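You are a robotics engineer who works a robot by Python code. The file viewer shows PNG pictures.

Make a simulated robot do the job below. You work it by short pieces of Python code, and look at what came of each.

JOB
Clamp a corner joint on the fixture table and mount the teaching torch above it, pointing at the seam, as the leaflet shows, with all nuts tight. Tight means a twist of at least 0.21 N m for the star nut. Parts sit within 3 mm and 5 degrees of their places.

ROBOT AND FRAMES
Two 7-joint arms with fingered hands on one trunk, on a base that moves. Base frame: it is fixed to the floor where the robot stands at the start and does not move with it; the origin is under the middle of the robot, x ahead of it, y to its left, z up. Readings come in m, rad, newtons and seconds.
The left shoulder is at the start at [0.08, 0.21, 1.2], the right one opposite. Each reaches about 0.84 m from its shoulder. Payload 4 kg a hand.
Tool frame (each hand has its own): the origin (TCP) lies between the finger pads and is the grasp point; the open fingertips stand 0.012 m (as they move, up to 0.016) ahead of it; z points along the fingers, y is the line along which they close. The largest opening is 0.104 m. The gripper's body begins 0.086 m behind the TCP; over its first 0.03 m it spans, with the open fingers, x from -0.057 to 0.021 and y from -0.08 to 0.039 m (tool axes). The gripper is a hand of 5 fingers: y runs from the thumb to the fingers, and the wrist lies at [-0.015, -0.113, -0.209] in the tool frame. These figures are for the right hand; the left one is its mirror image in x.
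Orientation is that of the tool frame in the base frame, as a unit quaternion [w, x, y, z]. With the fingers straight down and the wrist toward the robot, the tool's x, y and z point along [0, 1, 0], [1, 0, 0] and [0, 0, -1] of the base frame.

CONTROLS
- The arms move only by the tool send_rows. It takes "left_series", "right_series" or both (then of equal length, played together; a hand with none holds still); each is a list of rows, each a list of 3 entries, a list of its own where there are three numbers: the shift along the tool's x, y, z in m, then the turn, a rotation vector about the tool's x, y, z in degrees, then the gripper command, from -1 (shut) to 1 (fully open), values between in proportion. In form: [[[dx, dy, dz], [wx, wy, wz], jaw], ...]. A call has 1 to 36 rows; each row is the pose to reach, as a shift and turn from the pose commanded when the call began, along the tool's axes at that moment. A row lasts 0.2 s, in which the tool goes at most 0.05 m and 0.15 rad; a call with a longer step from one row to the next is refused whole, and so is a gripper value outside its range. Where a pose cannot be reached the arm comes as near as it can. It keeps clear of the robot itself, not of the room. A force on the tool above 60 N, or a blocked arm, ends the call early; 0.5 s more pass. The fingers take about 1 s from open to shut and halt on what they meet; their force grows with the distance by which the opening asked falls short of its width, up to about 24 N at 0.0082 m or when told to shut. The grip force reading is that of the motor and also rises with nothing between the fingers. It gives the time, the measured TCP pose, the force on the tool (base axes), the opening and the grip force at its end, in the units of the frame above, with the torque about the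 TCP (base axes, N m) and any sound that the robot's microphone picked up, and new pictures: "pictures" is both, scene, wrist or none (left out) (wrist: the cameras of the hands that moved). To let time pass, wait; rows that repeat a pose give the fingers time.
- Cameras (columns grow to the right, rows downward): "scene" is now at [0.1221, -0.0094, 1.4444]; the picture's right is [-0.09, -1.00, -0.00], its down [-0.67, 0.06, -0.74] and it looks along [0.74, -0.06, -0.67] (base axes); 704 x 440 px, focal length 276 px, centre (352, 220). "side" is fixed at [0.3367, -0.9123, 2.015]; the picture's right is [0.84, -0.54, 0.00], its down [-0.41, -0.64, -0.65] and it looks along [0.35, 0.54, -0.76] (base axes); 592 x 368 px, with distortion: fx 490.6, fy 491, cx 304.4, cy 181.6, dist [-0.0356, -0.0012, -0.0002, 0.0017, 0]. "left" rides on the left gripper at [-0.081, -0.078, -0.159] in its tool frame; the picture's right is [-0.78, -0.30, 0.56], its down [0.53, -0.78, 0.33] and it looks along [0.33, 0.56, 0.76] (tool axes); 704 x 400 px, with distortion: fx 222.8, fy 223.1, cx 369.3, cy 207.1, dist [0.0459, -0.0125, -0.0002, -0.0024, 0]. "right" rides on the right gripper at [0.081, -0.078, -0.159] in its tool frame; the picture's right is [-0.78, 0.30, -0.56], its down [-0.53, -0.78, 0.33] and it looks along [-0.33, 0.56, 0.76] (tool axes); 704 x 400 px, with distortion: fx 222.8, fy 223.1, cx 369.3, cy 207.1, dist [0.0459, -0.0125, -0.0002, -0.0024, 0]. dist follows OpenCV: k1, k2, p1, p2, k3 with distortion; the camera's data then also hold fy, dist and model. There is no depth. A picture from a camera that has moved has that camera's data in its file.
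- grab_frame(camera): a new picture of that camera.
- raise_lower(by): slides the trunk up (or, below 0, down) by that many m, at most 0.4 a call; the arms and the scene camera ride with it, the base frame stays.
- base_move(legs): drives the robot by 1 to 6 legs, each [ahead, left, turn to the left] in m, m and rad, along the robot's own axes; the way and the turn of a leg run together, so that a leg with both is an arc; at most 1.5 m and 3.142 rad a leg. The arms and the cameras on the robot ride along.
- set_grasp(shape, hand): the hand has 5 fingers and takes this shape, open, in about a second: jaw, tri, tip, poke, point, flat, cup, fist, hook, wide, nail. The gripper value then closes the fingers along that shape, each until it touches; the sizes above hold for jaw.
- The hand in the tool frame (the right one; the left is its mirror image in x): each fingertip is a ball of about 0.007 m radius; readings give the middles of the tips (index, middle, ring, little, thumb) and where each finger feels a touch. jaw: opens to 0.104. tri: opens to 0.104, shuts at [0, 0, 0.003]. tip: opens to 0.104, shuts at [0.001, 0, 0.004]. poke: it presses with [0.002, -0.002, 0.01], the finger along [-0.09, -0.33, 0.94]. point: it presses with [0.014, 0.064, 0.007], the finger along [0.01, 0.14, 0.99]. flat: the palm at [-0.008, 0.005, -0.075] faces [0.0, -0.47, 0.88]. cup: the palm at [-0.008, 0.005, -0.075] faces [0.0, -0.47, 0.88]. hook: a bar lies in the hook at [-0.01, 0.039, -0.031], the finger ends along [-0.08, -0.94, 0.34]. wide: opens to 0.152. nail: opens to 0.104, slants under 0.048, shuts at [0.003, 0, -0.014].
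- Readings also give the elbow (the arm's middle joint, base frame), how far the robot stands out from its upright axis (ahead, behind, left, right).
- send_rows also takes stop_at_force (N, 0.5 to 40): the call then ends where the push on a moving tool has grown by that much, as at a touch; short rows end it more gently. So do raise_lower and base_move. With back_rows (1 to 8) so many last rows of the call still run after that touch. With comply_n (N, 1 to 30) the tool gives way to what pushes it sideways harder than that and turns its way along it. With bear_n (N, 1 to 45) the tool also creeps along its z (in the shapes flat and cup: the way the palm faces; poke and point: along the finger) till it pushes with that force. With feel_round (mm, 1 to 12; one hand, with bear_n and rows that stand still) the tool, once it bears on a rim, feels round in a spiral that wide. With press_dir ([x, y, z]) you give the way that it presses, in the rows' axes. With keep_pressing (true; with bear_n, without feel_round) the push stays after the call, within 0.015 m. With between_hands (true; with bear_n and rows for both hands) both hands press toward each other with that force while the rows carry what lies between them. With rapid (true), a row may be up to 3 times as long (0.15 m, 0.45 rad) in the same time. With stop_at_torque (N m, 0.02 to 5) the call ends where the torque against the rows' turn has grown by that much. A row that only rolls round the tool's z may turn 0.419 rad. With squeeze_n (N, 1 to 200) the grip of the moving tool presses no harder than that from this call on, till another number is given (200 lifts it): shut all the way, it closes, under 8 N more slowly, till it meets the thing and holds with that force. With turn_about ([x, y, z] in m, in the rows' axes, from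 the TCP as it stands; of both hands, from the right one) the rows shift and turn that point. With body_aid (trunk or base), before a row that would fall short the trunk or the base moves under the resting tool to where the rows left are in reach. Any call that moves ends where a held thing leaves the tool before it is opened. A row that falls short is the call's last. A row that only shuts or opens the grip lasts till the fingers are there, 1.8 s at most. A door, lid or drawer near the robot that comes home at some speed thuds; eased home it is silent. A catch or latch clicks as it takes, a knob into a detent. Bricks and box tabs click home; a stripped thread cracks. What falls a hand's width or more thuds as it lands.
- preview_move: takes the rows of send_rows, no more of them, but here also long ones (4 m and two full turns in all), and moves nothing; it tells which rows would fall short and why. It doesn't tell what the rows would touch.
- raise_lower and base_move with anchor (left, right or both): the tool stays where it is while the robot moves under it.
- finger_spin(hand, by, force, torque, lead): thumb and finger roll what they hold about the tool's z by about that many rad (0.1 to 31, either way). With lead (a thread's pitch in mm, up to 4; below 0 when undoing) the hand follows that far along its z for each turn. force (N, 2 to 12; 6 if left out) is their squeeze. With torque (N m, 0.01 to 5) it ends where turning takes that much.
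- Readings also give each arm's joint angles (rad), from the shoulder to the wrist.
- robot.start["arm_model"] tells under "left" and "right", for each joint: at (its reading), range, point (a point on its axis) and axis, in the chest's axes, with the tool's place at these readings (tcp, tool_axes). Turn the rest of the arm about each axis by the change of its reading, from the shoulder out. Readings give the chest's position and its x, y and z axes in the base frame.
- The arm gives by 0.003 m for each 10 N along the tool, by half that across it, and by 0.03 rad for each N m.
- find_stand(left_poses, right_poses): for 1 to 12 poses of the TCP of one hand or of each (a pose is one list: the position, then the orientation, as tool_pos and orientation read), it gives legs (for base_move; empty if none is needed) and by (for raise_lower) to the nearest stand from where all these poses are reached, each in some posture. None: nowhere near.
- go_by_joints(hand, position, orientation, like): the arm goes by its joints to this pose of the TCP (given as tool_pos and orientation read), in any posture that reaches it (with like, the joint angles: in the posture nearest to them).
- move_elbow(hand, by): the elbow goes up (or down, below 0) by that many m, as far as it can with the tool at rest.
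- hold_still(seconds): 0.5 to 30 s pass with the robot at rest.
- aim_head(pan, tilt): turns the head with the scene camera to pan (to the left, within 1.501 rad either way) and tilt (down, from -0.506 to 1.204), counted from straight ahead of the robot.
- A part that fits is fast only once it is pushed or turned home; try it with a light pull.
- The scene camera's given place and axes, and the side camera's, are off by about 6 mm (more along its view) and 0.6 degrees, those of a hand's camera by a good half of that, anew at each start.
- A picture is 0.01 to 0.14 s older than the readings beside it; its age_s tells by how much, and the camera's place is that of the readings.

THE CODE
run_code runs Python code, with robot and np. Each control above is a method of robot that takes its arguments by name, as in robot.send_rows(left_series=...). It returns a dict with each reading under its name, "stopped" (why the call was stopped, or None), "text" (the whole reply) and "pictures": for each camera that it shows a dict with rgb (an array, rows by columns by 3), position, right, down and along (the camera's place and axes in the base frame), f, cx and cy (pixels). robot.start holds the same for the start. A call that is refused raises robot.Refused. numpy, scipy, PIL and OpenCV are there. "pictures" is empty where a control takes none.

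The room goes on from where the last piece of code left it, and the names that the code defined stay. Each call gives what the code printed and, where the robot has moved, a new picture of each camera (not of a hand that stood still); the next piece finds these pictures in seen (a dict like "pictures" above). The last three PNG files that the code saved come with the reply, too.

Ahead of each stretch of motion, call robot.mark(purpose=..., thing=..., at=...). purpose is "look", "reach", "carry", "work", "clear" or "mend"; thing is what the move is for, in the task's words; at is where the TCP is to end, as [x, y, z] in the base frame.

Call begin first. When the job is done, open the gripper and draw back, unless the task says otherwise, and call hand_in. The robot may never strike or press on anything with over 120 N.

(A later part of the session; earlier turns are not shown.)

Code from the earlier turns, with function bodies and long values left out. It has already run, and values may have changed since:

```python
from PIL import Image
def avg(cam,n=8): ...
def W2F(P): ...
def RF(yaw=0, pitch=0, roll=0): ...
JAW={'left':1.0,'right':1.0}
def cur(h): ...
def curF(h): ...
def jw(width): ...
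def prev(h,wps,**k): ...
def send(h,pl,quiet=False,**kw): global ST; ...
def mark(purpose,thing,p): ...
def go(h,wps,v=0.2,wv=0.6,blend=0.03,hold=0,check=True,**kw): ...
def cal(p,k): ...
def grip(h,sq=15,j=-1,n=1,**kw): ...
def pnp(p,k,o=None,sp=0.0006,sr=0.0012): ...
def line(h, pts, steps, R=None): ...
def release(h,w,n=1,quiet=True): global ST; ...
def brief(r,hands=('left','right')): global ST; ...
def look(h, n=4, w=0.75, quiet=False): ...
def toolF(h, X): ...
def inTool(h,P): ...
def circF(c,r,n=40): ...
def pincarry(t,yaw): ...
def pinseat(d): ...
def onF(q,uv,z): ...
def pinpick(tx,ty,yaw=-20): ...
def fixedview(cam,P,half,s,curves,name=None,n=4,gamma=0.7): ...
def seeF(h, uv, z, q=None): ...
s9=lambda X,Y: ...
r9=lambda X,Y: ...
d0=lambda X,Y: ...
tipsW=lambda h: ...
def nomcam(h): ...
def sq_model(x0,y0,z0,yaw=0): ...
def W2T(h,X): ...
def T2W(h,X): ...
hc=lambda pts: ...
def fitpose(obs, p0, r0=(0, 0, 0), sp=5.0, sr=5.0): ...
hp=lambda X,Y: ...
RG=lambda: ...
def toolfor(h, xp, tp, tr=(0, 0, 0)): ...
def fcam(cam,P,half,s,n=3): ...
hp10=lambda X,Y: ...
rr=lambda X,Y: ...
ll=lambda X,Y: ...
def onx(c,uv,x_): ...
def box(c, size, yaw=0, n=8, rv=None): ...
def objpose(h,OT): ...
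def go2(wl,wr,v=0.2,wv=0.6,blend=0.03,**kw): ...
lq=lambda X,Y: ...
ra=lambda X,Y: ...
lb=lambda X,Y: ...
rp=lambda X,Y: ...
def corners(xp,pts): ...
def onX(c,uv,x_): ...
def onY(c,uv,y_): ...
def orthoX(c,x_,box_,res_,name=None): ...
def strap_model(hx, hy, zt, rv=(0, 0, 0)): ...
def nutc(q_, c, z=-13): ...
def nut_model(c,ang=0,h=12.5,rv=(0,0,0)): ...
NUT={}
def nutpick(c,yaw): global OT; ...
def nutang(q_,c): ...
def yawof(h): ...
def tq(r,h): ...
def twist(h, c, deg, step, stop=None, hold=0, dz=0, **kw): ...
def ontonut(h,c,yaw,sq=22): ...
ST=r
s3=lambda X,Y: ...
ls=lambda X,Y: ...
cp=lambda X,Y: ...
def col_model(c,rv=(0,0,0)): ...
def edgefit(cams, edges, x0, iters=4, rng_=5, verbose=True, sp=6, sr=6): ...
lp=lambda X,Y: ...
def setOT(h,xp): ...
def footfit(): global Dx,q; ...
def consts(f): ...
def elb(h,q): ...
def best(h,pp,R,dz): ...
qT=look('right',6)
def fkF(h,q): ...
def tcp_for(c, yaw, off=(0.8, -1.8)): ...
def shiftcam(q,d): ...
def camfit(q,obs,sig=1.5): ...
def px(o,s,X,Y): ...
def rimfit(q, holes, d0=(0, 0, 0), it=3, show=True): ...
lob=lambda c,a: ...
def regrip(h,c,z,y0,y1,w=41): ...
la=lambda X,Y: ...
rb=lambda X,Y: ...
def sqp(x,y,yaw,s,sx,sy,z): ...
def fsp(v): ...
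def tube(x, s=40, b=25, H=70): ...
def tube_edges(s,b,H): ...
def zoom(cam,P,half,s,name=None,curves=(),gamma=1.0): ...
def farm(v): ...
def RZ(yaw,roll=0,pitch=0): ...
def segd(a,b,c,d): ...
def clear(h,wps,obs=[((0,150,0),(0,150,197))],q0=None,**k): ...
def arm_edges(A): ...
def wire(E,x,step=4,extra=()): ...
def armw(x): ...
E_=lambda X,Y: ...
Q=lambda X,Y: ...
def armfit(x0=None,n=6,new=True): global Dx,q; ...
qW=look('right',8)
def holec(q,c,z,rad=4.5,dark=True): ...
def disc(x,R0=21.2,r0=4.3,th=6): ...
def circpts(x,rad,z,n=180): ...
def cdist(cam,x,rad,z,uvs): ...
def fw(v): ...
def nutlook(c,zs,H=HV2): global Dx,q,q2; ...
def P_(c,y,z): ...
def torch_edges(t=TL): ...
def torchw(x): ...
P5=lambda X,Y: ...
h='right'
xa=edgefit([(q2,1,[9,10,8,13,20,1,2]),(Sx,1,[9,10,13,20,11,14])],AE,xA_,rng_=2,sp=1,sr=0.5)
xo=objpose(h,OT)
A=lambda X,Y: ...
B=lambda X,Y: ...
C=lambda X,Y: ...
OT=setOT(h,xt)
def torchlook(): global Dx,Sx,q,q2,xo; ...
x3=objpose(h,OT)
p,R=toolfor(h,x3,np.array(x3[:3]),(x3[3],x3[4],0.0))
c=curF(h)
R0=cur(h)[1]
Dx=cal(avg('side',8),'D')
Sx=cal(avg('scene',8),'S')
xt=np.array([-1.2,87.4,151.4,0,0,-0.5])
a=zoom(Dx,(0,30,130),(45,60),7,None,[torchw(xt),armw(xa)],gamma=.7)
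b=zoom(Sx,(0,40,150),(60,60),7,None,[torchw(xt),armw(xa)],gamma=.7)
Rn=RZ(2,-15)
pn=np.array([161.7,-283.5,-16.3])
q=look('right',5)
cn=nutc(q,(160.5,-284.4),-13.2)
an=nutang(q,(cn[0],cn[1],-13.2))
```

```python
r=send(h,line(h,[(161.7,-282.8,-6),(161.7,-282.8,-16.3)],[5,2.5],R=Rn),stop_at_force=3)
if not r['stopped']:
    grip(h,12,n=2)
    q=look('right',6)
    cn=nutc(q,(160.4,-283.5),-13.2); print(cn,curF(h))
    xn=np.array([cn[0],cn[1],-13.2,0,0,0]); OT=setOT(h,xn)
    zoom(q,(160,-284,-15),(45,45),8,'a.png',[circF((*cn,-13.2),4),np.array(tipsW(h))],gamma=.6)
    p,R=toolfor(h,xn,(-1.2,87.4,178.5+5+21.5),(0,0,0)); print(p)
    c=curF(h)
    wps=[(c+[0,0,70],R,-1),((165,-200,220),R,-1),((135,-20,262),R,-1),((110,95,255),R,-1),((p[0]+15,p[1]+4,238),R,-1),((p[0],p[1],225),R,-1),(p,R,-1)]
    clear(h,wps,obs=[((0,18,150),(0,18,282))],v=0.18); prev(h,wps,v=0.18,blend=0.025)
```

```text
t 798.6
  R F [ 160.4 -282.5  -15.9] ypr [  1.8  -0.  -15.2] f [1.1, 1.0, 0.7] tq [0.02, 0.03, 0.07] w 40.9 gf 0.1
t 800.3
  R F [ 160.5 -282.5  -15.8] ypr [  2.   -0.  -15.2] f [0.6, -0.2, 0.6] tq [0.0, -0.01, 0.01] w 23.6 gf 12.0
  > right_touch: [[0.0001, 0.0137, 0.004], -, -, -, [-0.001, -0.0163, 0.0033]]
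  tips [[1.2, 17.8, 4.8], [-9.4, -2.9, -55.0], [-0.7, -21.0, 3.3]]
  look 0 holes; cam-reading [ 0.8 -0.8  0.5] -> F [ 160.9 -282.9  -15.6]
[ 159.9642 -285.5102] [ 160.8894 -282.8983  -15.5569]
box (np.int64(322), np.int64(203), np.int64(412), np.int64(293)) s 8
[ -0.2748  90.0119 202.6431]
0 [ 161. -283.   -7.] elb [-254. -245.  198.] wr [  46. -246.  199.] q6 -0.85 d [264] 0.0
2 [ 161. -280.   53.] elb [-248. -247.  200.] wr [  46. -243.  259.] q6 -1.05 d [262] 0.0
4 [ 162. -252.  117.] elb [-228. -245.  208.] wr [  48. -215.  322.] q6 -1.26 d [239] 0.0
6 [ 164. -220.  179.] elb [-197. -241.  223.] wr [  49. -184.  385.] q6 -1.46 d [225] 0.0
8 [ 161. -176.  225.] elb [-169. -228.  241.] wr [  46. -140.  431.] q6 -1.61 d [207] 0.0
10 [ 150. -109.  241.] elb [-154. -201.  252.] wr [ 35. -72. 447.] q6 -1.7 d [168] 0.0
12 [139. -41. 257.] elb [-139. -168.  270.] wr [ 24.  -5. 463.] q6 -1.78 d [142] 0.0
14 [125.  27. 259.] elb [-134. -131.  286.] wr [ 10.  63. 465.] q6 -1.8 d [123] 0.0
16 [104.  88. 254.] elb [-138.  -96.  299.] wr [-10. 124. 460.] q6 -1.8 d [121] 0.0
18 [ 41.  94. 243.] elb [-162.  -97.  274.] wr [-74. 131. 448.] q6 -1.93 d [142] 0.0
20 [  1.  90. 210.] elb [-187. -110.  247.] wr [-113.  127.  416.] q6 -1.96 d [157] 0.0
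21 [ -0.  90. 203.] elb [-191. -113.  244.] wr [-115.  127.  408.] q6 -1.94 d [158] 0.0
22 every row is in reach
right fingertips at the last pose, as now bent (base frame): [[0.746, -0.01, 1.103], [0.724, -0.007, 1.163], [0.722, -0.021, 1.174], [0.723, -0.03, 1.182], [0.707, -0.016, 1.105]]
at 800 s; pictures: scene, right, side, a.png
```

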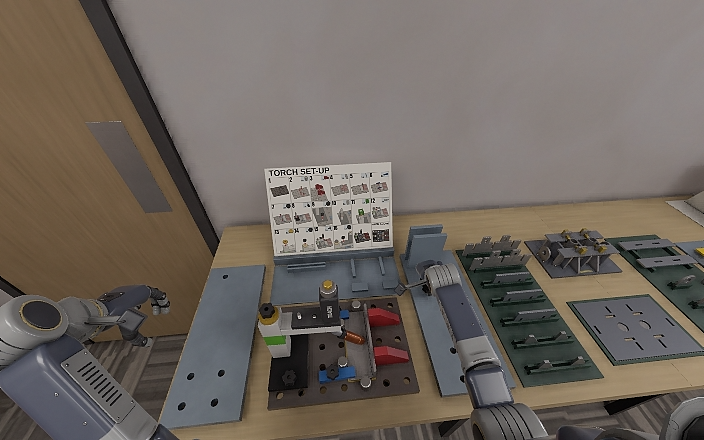

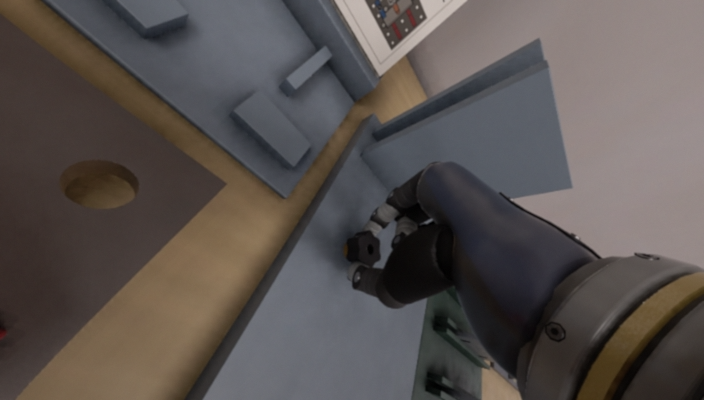

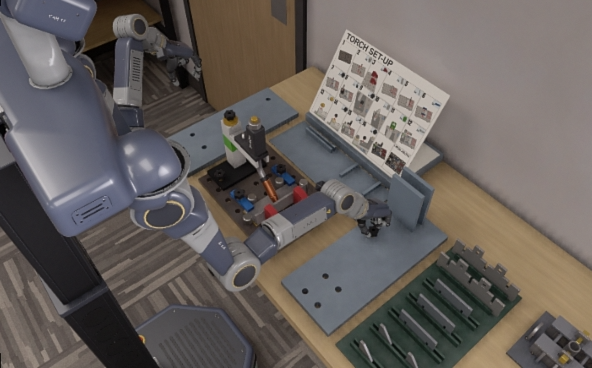

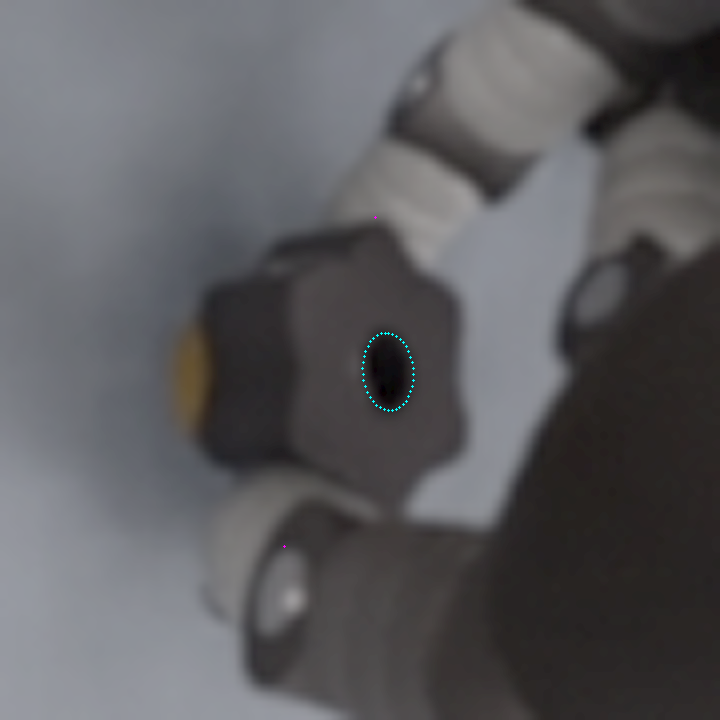

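```python
mark('carry','star nut for the torch',(p[0],p[1],188))
r=go(h,wps,v=0.18,blend=0.025,hold=1)
print(elb(h,ST['right_joint angles']),ST['right_joint angles'])
q=look('right',8); Dx=cal(avg('side',8),'D'); Sx=cal(avg('scene',8),'S')
xo=objpose(h,OT); print(xo); zt=xo[2]
ov=[circF((-1.2,87.4,zt),4),circF((-1.2,87.4,zt-21.5),7),circF((-1.2,87.4,178.5),4),torchw(xt),armw(xa)]
print(nutc(q,(-1.2,87.4),zt))
zoom(q,(0,87,190),(70,55),8,'a.png',ov,gamma=.6)
a=zoom(Dx,(0,70,200),(35,40),10,None,ov,gamma=.7); b=zoom(Sx,(0,70,200),(40,40),10,None,ov,gamma=.7)
Image.fromarray(np.hstack([a,b])).save('b.png')
```

```text
t 805.9
  R F [ -0.5  88.3 202.7] ypr [  2.   -0.  -15.2] f [0.1, -0.1, -0.1] tq [-0.01, -0.02, -0.01] w 23.6 gf 12.0
  > right_touch: [[0.0002, 0.0133, 0.0043], -, -, -, [0.0013, -0.0147, 0.0028]]
[array([-190., -113.,  244.]), array([-118.,  127.,  410.])] [-0.59, 0.721, -0.557, 1.496, -0.342, -1.953, 0.775]
  look 5 holes; cam-reading [1.  0.2 0.5] -> F [  0.2  88.3 203.1]
[ -0.6775  85.679  205.42     0.0043  -0.0527   0.0356]
[-0.2833 86.3184]
box (np.int64(286), np.int64(193), np.int64(426), np.int64(303)) s 8
box (np.int64(210), np.int64(90), np.int64(280), np.int64(170)) s 10
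box (np.int64(265), np.int64(266), np.int64(345), np.int64(346)) s 10
at 806 s; pictures: scene, right, side, a.png, b.png
```

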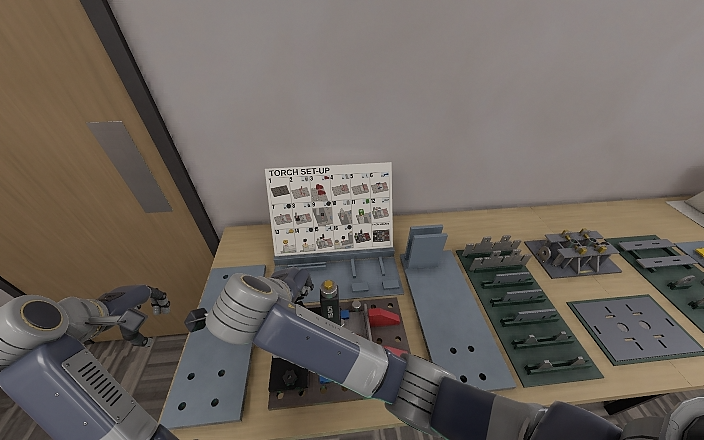

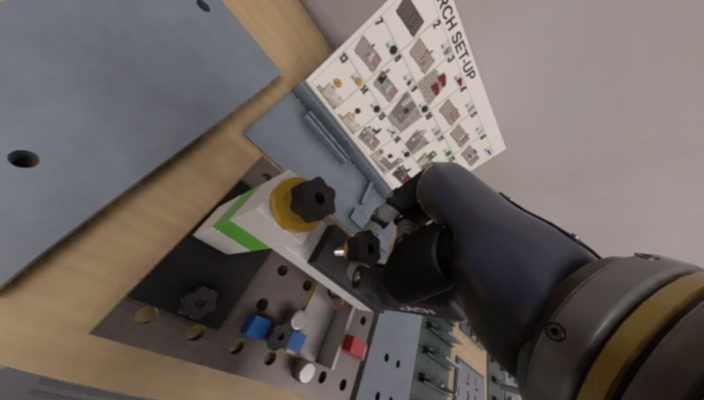

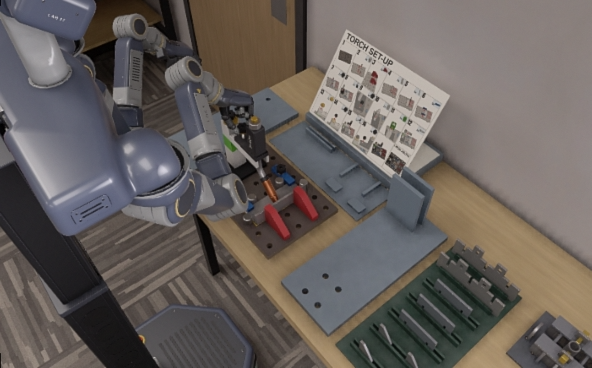

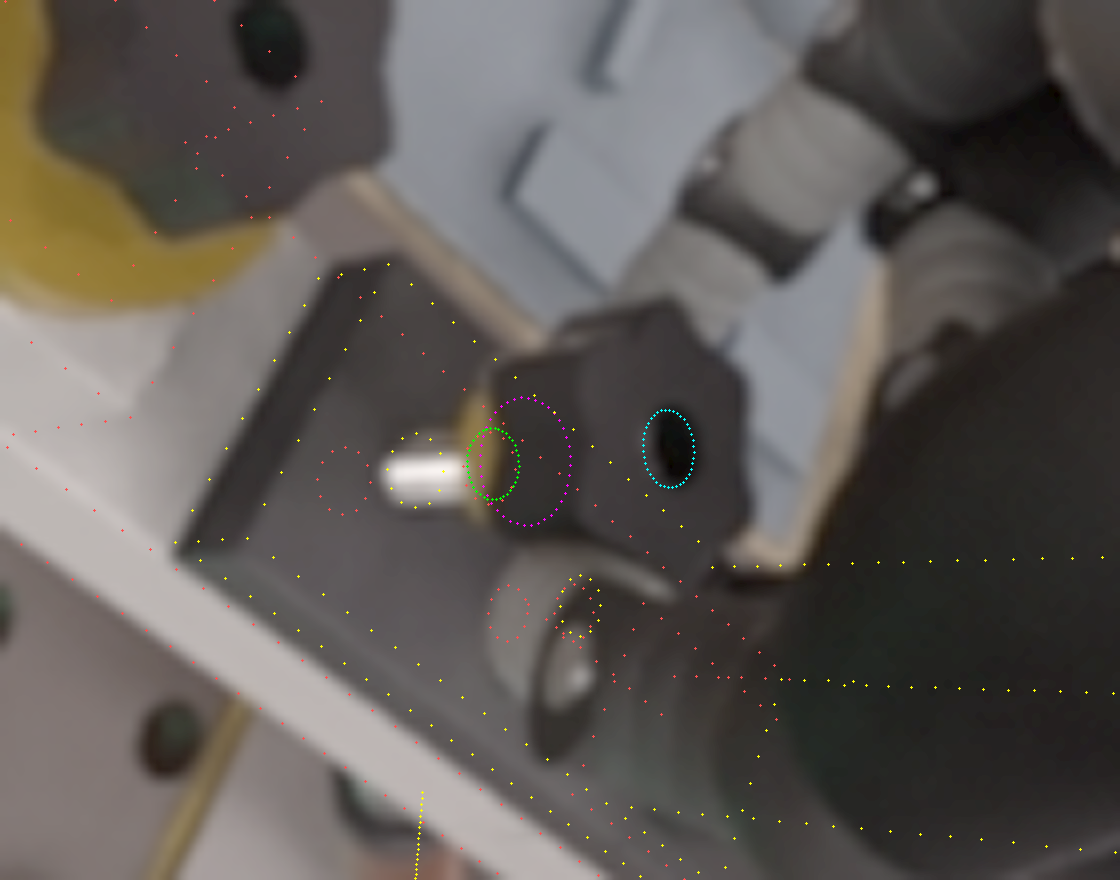

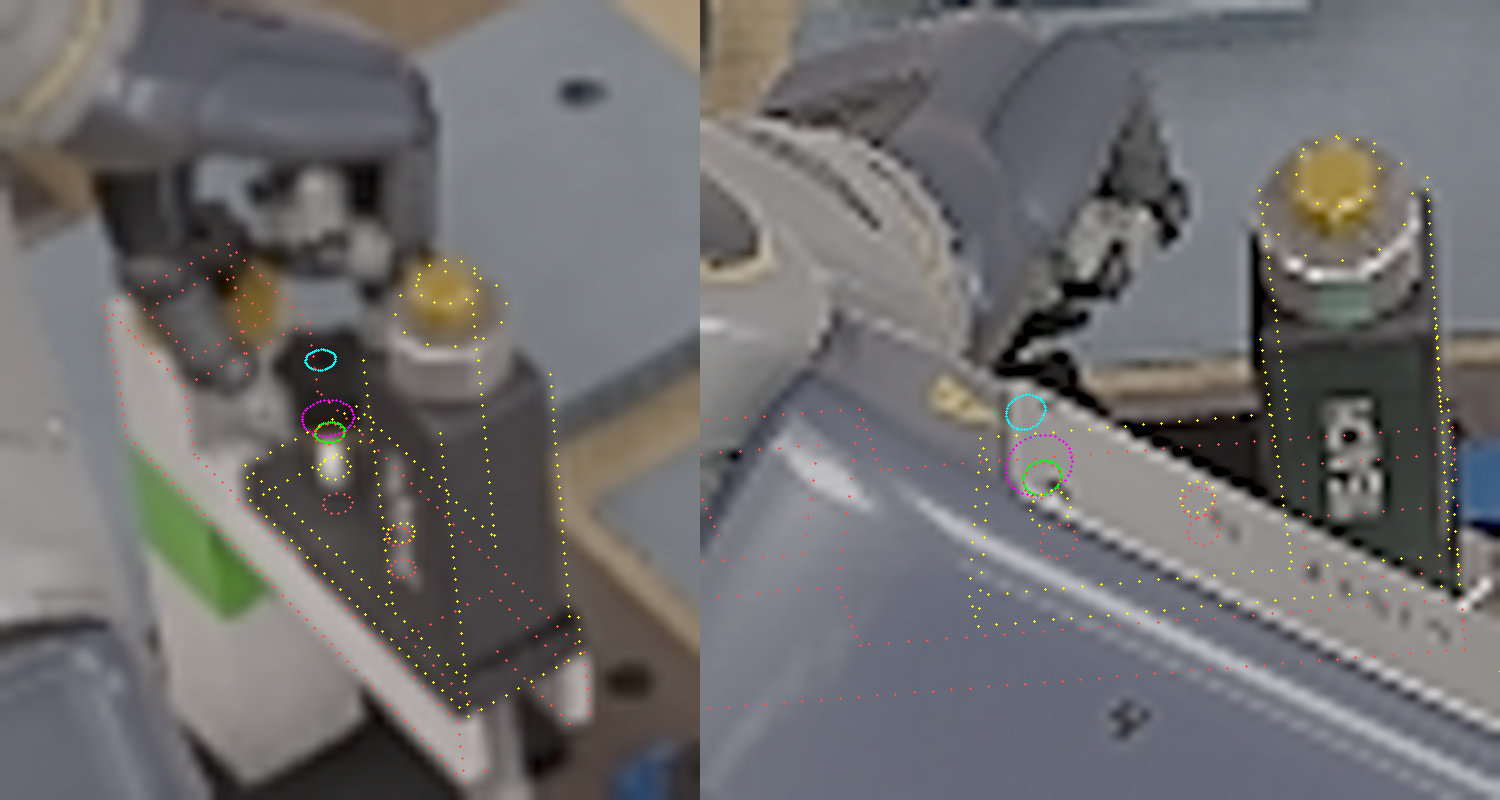

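```python
c=curF(h)
r=send(h,line(h,[c+[-0.7,0.8,-3],c+[-0.7,0.8,-9],c+[-0.7,0.8,-18]],[1.5,1.2,1.8]),stop_at_force=2.5)
print(curF(h)-c)
q=look('right',8); Dx=cal(avg('side',8),'D')
xo=objpose(h,OT); print(xo); zt=xo[2]
ov=[circF((-1.2,87.4,zt),4),circF((-1.2,87.4,zt-21.5),7),circF((-1.2,87.4,178.5),4),torchw(xt)]
print(nutc(q,(-1.2,87.4),zt))
a=zoom(q,(0,87,185),(45,40),9,None,ov,gamma=.6)
b=zoom(Dx,(0,80,190),(20,20),18,None,ov,gamma=.5)
Image.fromarray(np.hstack([a,b])).save('a.png')
```

```text
t 807.8 STOP: stopped in row 7 (right hand): the force on the tool changed by as much as was asked; the commanded pose now l
  R F [  0.5  91.3 197.4] ypr [  2.   -0.2 -15.2] f [-0.5, -0.2, -0.2] tq [0.02, -0.01, 0.0] w 23.2 gf 12.0
  > right_touch: [[0.0004, 0.0144, 0.004], -, -, -, [0.0013, -0.0157, 0.002]]
[ 0.2449  2.9729 -5.676 ]
  look 5 holes; cam-reading [ 0.3 -0.4  0.7] -> F [  0.7  91.  197.9]
[ -0.2502  88.3689 200.2855  -0.0677   0.0643   0.0065]
[-0.796  88.8212]
box (np.int64(313), np.int64(210), np.int64(403), np.int64(290)) s 9
box (np.int64(224), np.int64(110), np.int64(264), np.int64(150)) s 18
at 808 s; pictures: scene, right, side, a.png
```

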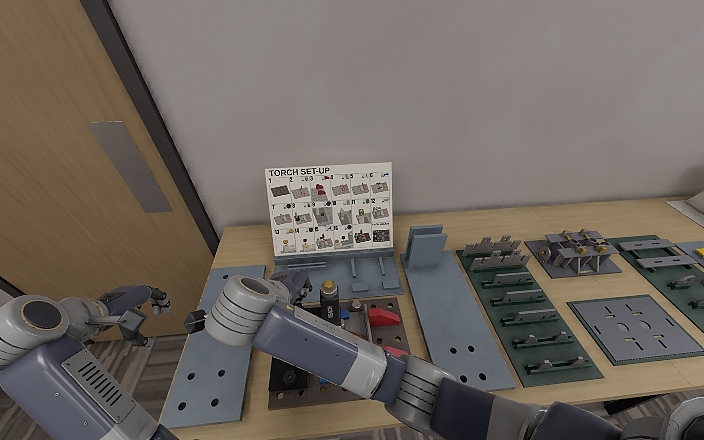

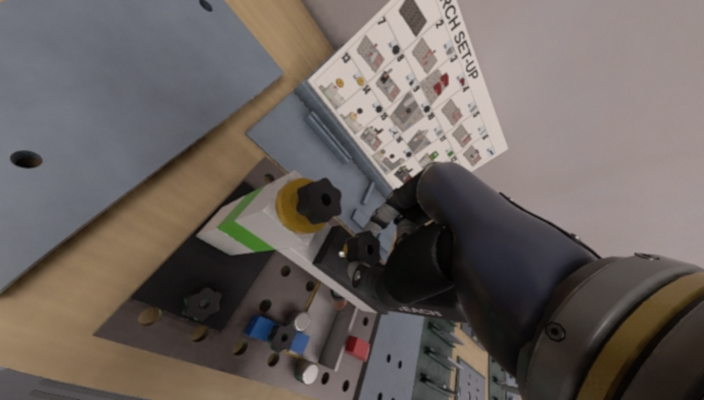

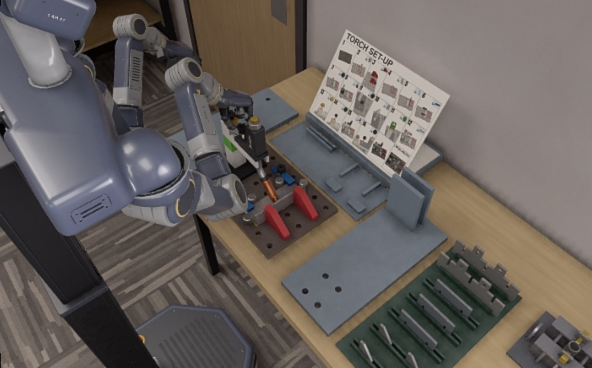

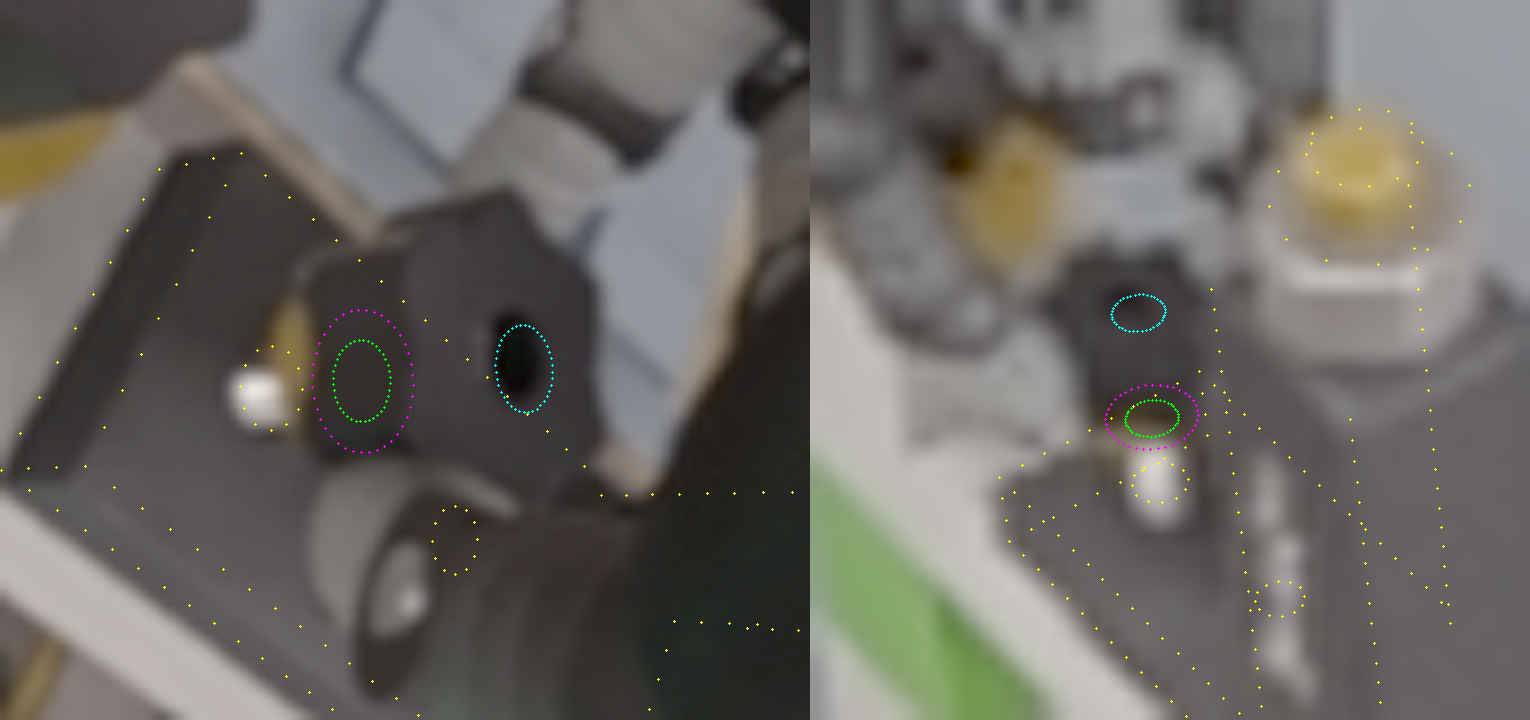

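```python
c=curF(h)
r=send(h,line(h,[c+[-0.3,-1.0,1.0],c+[-0.6,-1.9,1.0]],[0.8,0.8]),stop_at_force=4)
q=look('right',8)
xo=objpose(h,OT); zt=xo[2]; cn=nutc(q,(-1.2,87.4),zt); print(xo,cn)
e=np.array([-1.4,87.2])-cn; print(e)
c=curF(h)
r=send(h,line(h,[c+[e[0],e[1],-0.5],c+[e[0],e[1],-4],c+[e[0],e[1],-13]],[1,1.0,1.5]),stop_at_force=3)
print(curF(h)-c)
q=look('right',8); Dx=cal(avg('side',8),'D')
xo=objpose(h,OT); print(xo); zt=xo[2]
ov=[circF((-1.2,87.4,zt),4),circF((-1.2,87.4,zt-21.5),7),circF((-1.2,87.4,178.5),4),torchw(xt)]
print(nutc(q,(-1.2,87.4),zt))
a=zoom(q,(0,87,185),(45,40),9,None,ov,gamma=.6)
b=zoom(Dx,(0,80,190),(20,20),18,None,ov,gamma=.5)
Image.fromarray(np.hstack([a,b])).save('a.png')
```

```text
t 809.0
  R F [  0.3  89.4 199.4] ypr [  1.8  -0.  -15.2] f [0.7, -0.4, 1.0] tq [-0.01, -0.02, -0.04] w 23.2 gf 11.8
  > right_touch: [[-0.0009, 0.014, 0.0036], -, -, -, [0.0013, -0.0155, 0.0021]]
  look 5 holes; cam-reading [-0.8 -0.5 -0.9] -> F [ -0.4  89.  198.7]
[ -1.3071  86.4402 201.0437  -0.063   -0.0811   0.0094] [-2.3765 87.1605]
[0.9765 0.0395]
t 812.1 STOP: stopped in row 12 (right hand): the force on the tool changed by as much as was asked; the commanded pose now 
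  R F [  1.1  87.7 188.3] ypr [  1.8  -0.  -15.2] f [0.6, -0.6, -0.1] tq [0.01, -0.01, -0.04] w 23.0 gf 11.9
  > right_touch: [[-0.0001, 0.0133, 0.0039], -, -, -, [0.0001, -0.0168, 0.003]]
[  1.4891  -1.3725 -10.3971]
  look 3 holes; cam-reading [ 0.2  0.7 -0.4] -> F [  1.3  88.2 188. ]
[  0.3818  85.5924 190.3617  -0.0447   0.0006   0.0024]
[-0.6847 86.0876]
box (np.int64(320), np.int64(208), np.int64(410), np.int64(288)) s 9
box (np.int64(224), np.int64(110), np.int64(264), np.int64(150)) s 18
at 812 s; pictures: scene, right, side, a.png
```

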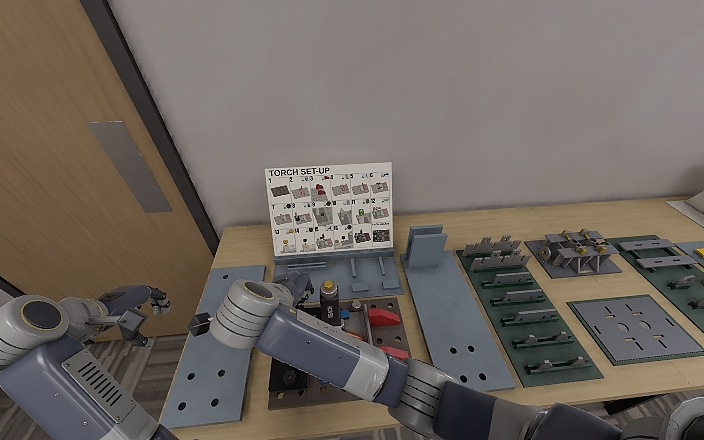

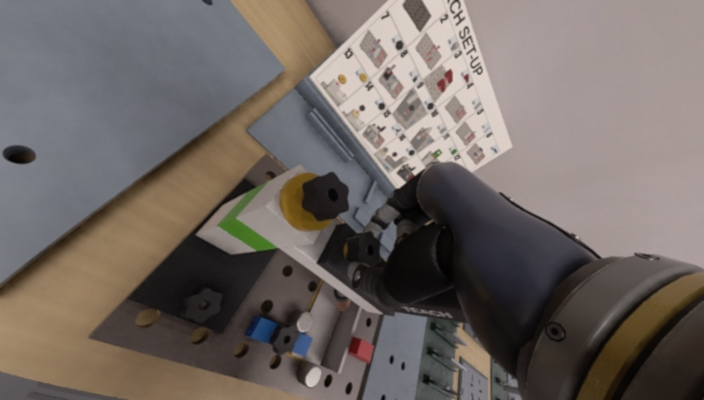

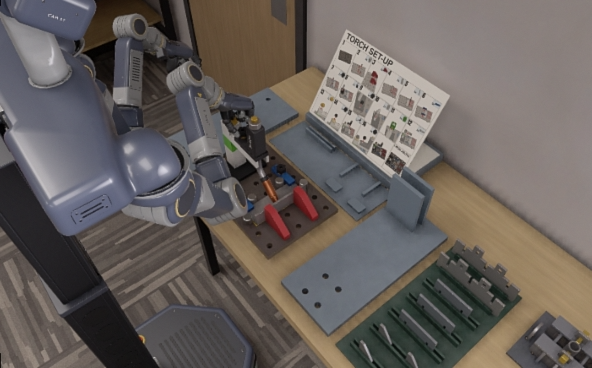

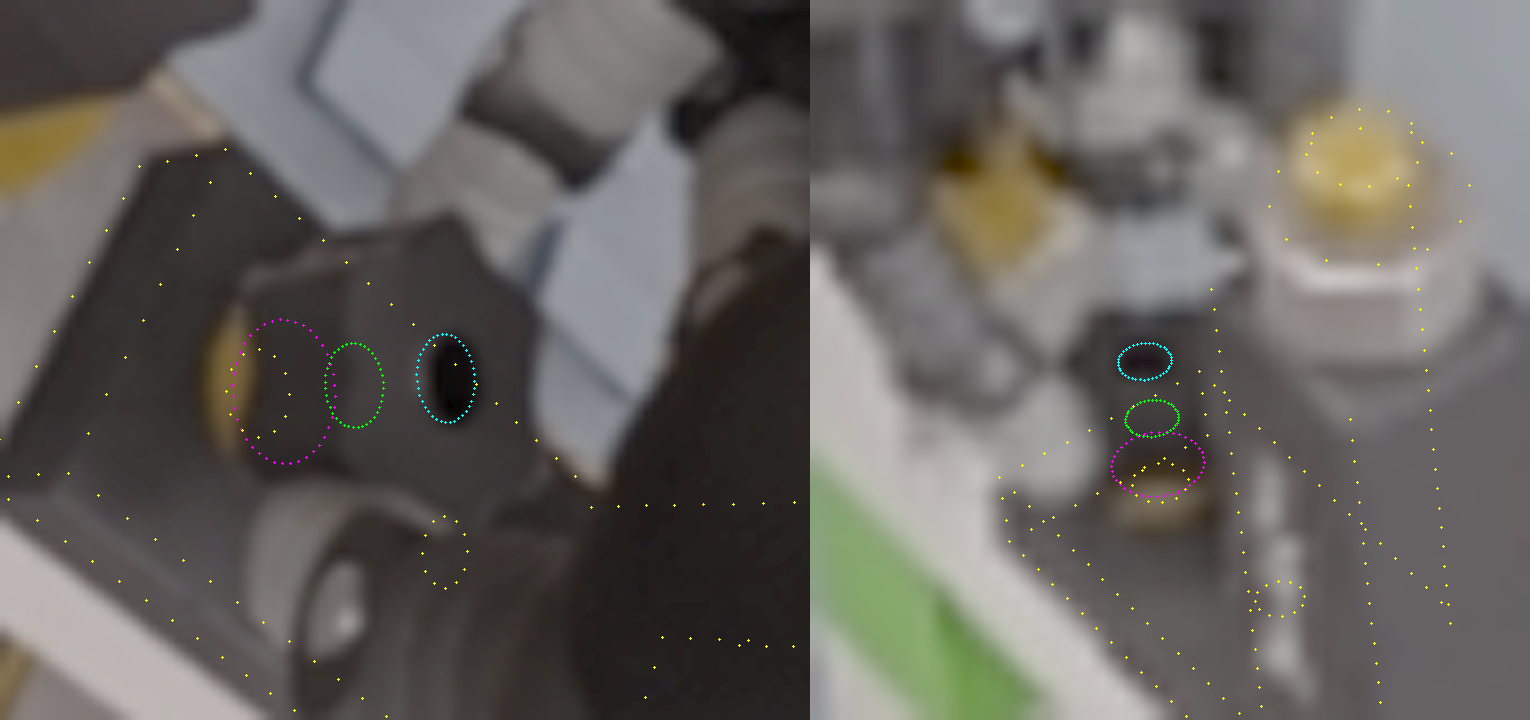

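```python
import inspect
print(curF('right'),curF('left'),JAW)
```

```text
[  1.3069  88.2025 188.0027] [-11.2228 371.9622 200.8881] {'left': -0.038461538461538436, 'right': -1.0}
at 812 s; pictures: none, as the robot has not moved
```

```python
h='right'
Rl=cur(h)[1]
p0=curF(h)
tor=[((-2,18.5,120),(-2,18.5,282)),((0,150,0),(0,150,208))]
wps=[((p0[0]+1,p0[1]+5,210),Rl,jw(44)),((15,97,240),Rl,jw(44)),((110,97,257),Rl,jw(44)),((135,-20,262),RF(0,0,-7),jw(44)),((165,-200,220),RF(0),jw(44))]
clear(h,wps,obs=tor)
print(prev(h,wps))
print(np.round(tipsW(h),1))
```

```text
0 [  1.  89. 190.] elb [-194. -118.  239.] wr [-113.  125.  396.] q6 -1.91 d [152, 216] 0.0
2 [  3.  93. 209.] elb [-186. -109.  248.] wr [-111.  129.  414.] q6 -1.95 d [154, 224] 0.0
4 [ 45.  97. 245.] elb [-159.  -95.  277.] wr [-70. 134. 451.] q6 -1.93 d [138, 229] 0.0
6 [109.  85. 257.] elb [-136.  -98.  300.] wr [ -5. 119. 463.] q6 -1.8 d [120, 231] 0.0
8 [128.  15. 261.] elb [-138. -141.  278.] wr [ 14.  33. 469.] q6 -1.78 d [131, 266] 0.0
10 [141. -58. 253.] elb [-151. -180.  257.] wr [ 28. -53. 463.] q6 -1.73 d [162, 310] 0.0
12 [ 153. -130.  236.] elb [-167. -211.  242.] wr [  40. -135.  446.] q6 -1.64 d [205, 355] 0.0
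14 [ 164. -192.  222.] elb [-177. -232.  236.] wr [  50. -205.  431.] q6 -1.57 d [248, 394] 0.0
15 [ 165. -200.  220.] elb [-178. -235.  236.] wr [  52. -215.  429.] q6 -1.56 d [254, 400] 0.0
16 every row is in reach
right fingertips at the last pose, as now bent (base frame): [[0.938, -0.281, 1.121], [0.919, -0.292, 1.184], [0.92, -0.309, 1.191], [0.92, -0.32, 1.195], [0.901, -0.285, 1.122]]
None
[[ 0.7 -0.   1.1]
 [ 0.7 -0.   1.2]
 [ 0.7 -0.   1.2]
 [ 0.7 -0.   1.2]
 [ 0.7 -0.   1.1]]
at 812 s; pictures: scene, side
```

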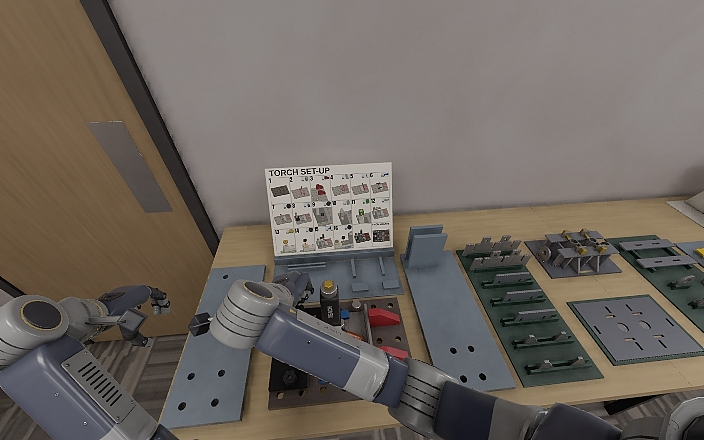

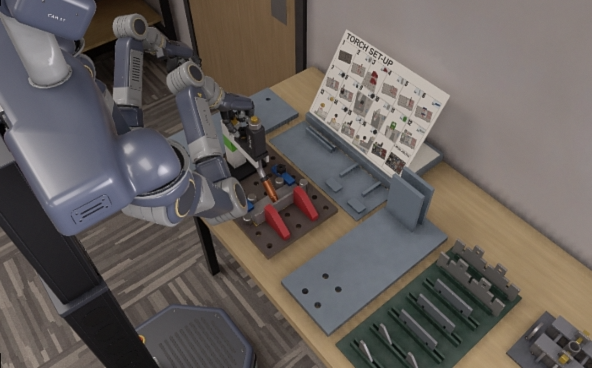

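```python
mark('clear','star nut',(165,-200,220))
r=release(h,42,quiet=False)
r=go(h,wps[:2],v=0.08,blend=0.01)
```

```text
t 813.5
  R F [  0.2  88.9 187.3] ypr [  2.   -0.  -15.2] f [0.5, 0.3, 0.0] tq [0.01, 0.0, 0.01] w 41.5 gf 0.0
t 815.1
  R F [ 13.6  96.1 240.7] ypr [  2.   -0.  -15.2] f [0.5, 0.3, 0.3] tq [0.02, 0.03, 0.01] w 43.0 gf 0.0
at 815 s; pictures: scene, right, side
```

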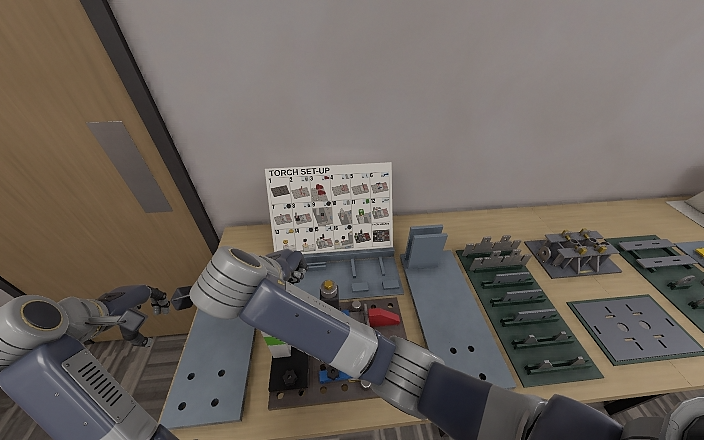

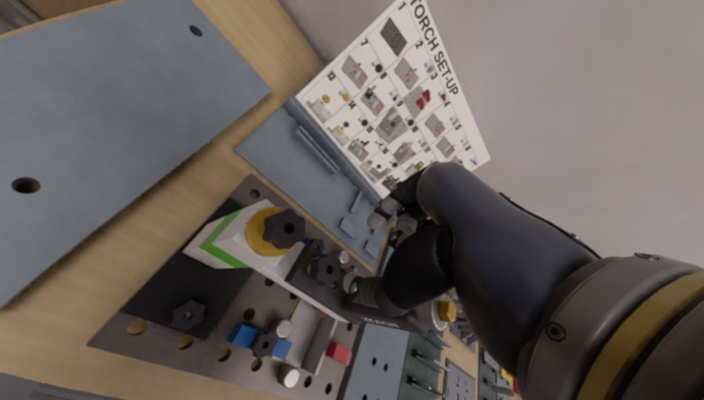

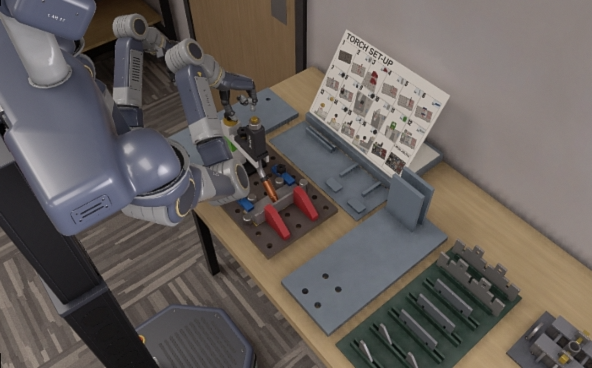

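```python
q=look('right',6)
zoom(q,(-1.2,87.4,180),(60,50),7,'n1.png',curves=[circF((-1.2,87.4,191),15),circF((-1.2,87.4,191),4)],gamma=0.6)
zoom(q,(-1.2,87.4,180),(60,50),7,'n2.png',gamma=0.6)
print(nutang(q,(-1.2,87.4,191)))
```

```text
look 2 holes; cam-reading [ 0.8 -0.1 -0.4] -> F [ 14.2  95.9 240.4]
box (np.int64(262), np.int64(218), np.int64(382), np.int64(318)) s 7
box (np.int64(262), np.int64(218), np.int64(382), np.int64(318)) s 7
(np.float64(17.08058787772367), np.float64(2.502667672806274))
at 815 s; pictures: n1.png, n2.png
```

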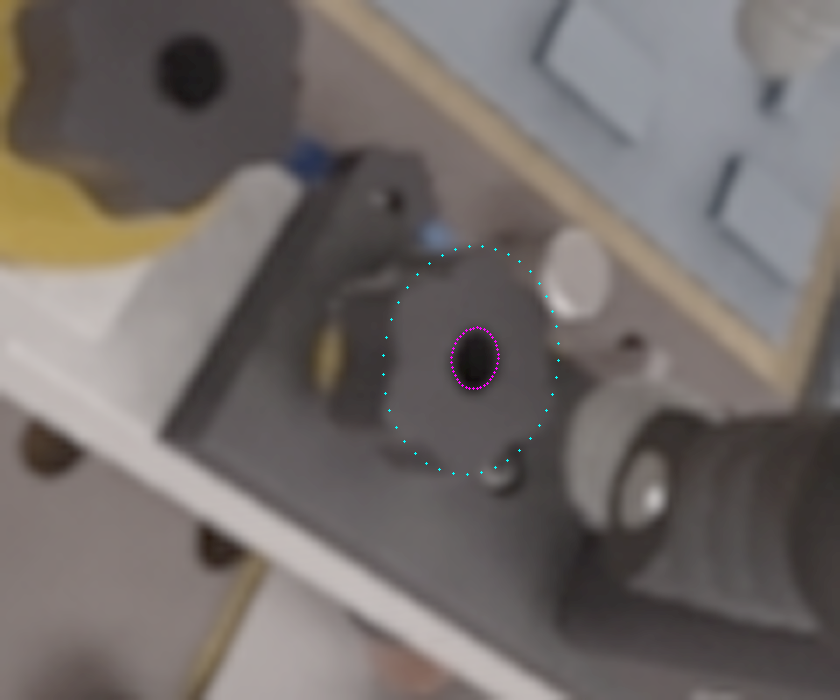

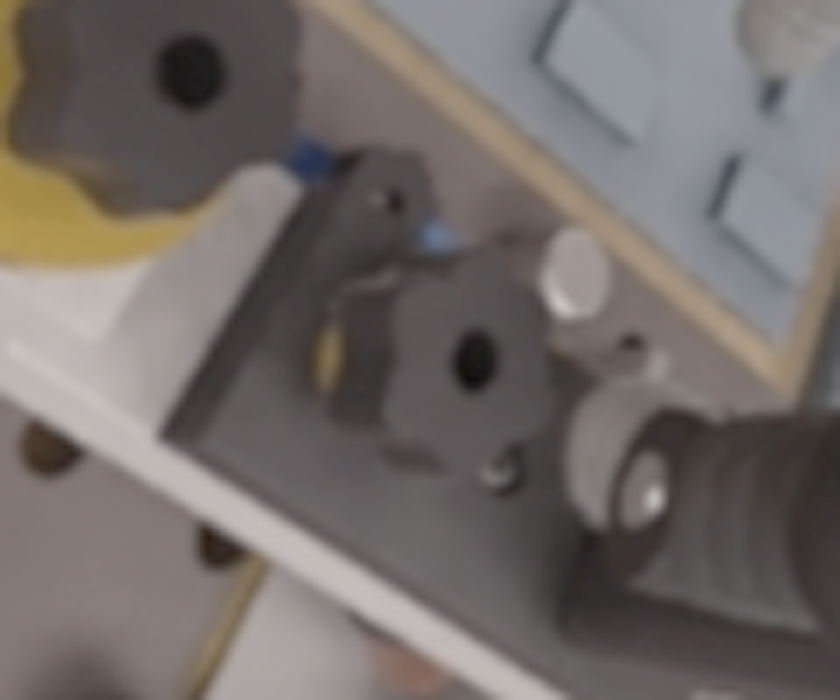

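```python
r=go('right',wps[2:],v=0.18,blend=0.03)
h='left'
c=(-1.2,87.4)
mark('reach','star nut',P_(c,0,187.5))
r=robot.set_grasp(shape='tip',hand='left'); JAW['left']=1; brief(r,('left',))
wl=[((-6,290,250),RF(0),jw(50)),((-1,130,248),RF(0),jw(41)),(P_(c,0,235),RF(0),jw(41)),(P_(c,0,208),RF(0),jw(41))]
clear(h,wl,obs=tor)
print(prev(h,wl))
```

```text
t 818.9
  R F [ 165.8 -199.1  221.1] ypr [-0.1  0.1 -0.1] f [-0.8, -0.2, -0.9] tq [0.02, 0.01, 0.01] w 43.0 gf 0.0
t 819.8
  L F [ -9.4 371.1 201.4] ypr [-0.   0.   0.5] f [0.0, -0.4, 0.8] tq [-0.01, -0.03, -0.01] w 103.9 gf 0.0
0 [ -9. 364. 206.] elb [-265.  233.  193.] wr [-123.  377.  415.] q6 -1.81 d [338, 261] 0.0
2 [ -7. 314. 236.] elb [-255.  227.  196.] wr [-120.  328.  445.] q6 -1.91 d [319, 248] 0.0
4 [ -5. 245. 249.] elb [-255.  213.  195.] wr [-118.  260.  459.] q6 -1.94 d [289, 235] 0.0
6 [ -2. 169. 248.] elb [-259.  198.  194.] wr [-116.  184.  458.] q6 -1.93 d [251, 225] 0.0
8 [ -1.  99. 235.] elb [-264.  185.  193.] wr [-114.  114.  444.] q6 -1.88 d [211, 219] 0.0
10 [ -0.  87. 208.] elb [-286.  191.  187.] wr [-114.  102.  417.] q6 -1.78 d [194, 217] 0.0
11 every row is in reach
left fingertips at the last pose, as now bent (base frame): [[0.784, -0.01, 1.111], [0.722, -0.006, 1.157], [0.717, 0.009, 1.168], [0.715, 0.02, 1.174], [0.668, -0.021, 1.111]]
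None
at 820 s; pictures: scene, right, left, side
```

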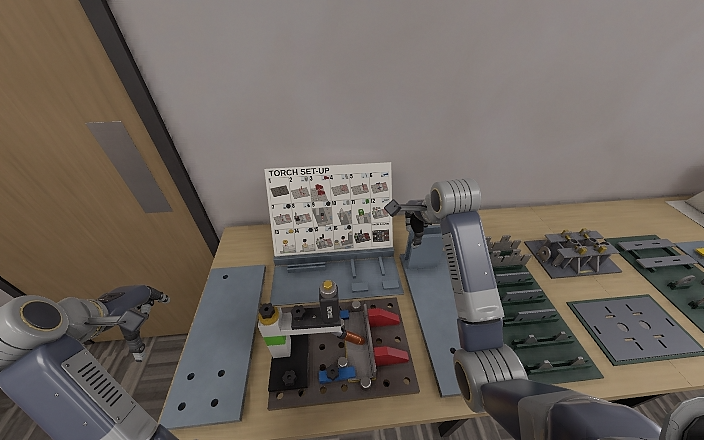

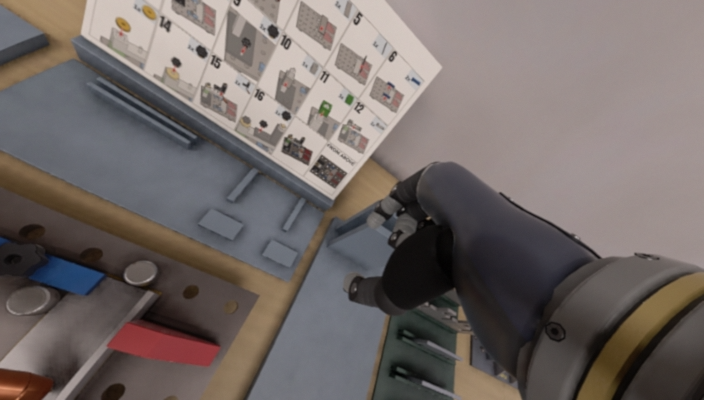

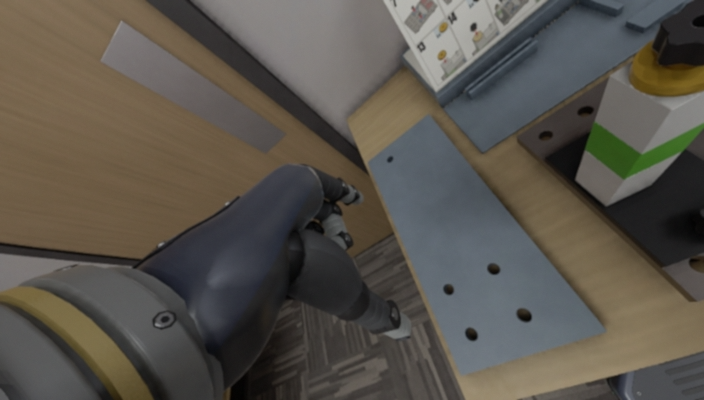

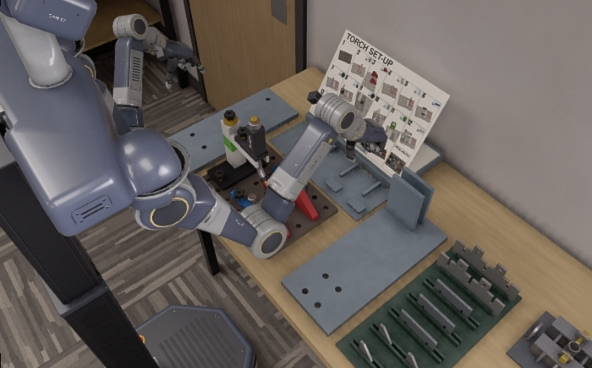

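```python
r=go(h,wl,v=0.16,blend=0.025)
q=look('left',6)
zoom(q,(-1.2,87.4,185),(60,50),7,'n1.png',curves=[circF((-1.2,87.4,191),15),circF((-1.2,87.4,191),4)],gamma=0.6)
print(nutang(q,(-1.2,87.4,191)), nutc(q,c,191))
print(np.round([W2F(p)*1000 for p in tipsW(h)],1))
```

```text
t 822.8
  L F [ -0.6  86.4 207.7] ypr [-0.2 -0.   0. ] f [-0.1, -0.3, 0.0] tq [0.0, -0.01, -0.03] w 42.7 gf 0.0
  look 3 holes; cam-reading [ 0.7 -0.1  1.3] -> F [ -0.1  86.3 208.7]
box (np.int64(324), np.int64(204), np.int64(444), np.int64(304)) s 7
(np.float64(29.731489790100778), np.float64(2.3503516105857836)) [-1.6449 86.5541]
[[ 28.   86.2 204.9]
 [ -3.7  95.2 255.6]
 [ -7.3 110.8 263.6]
 [ -8.3 122.3 270. ]
 [-29.   86.  205. ]]
at 823 s; pictures: scene, left, side, n1.png
```

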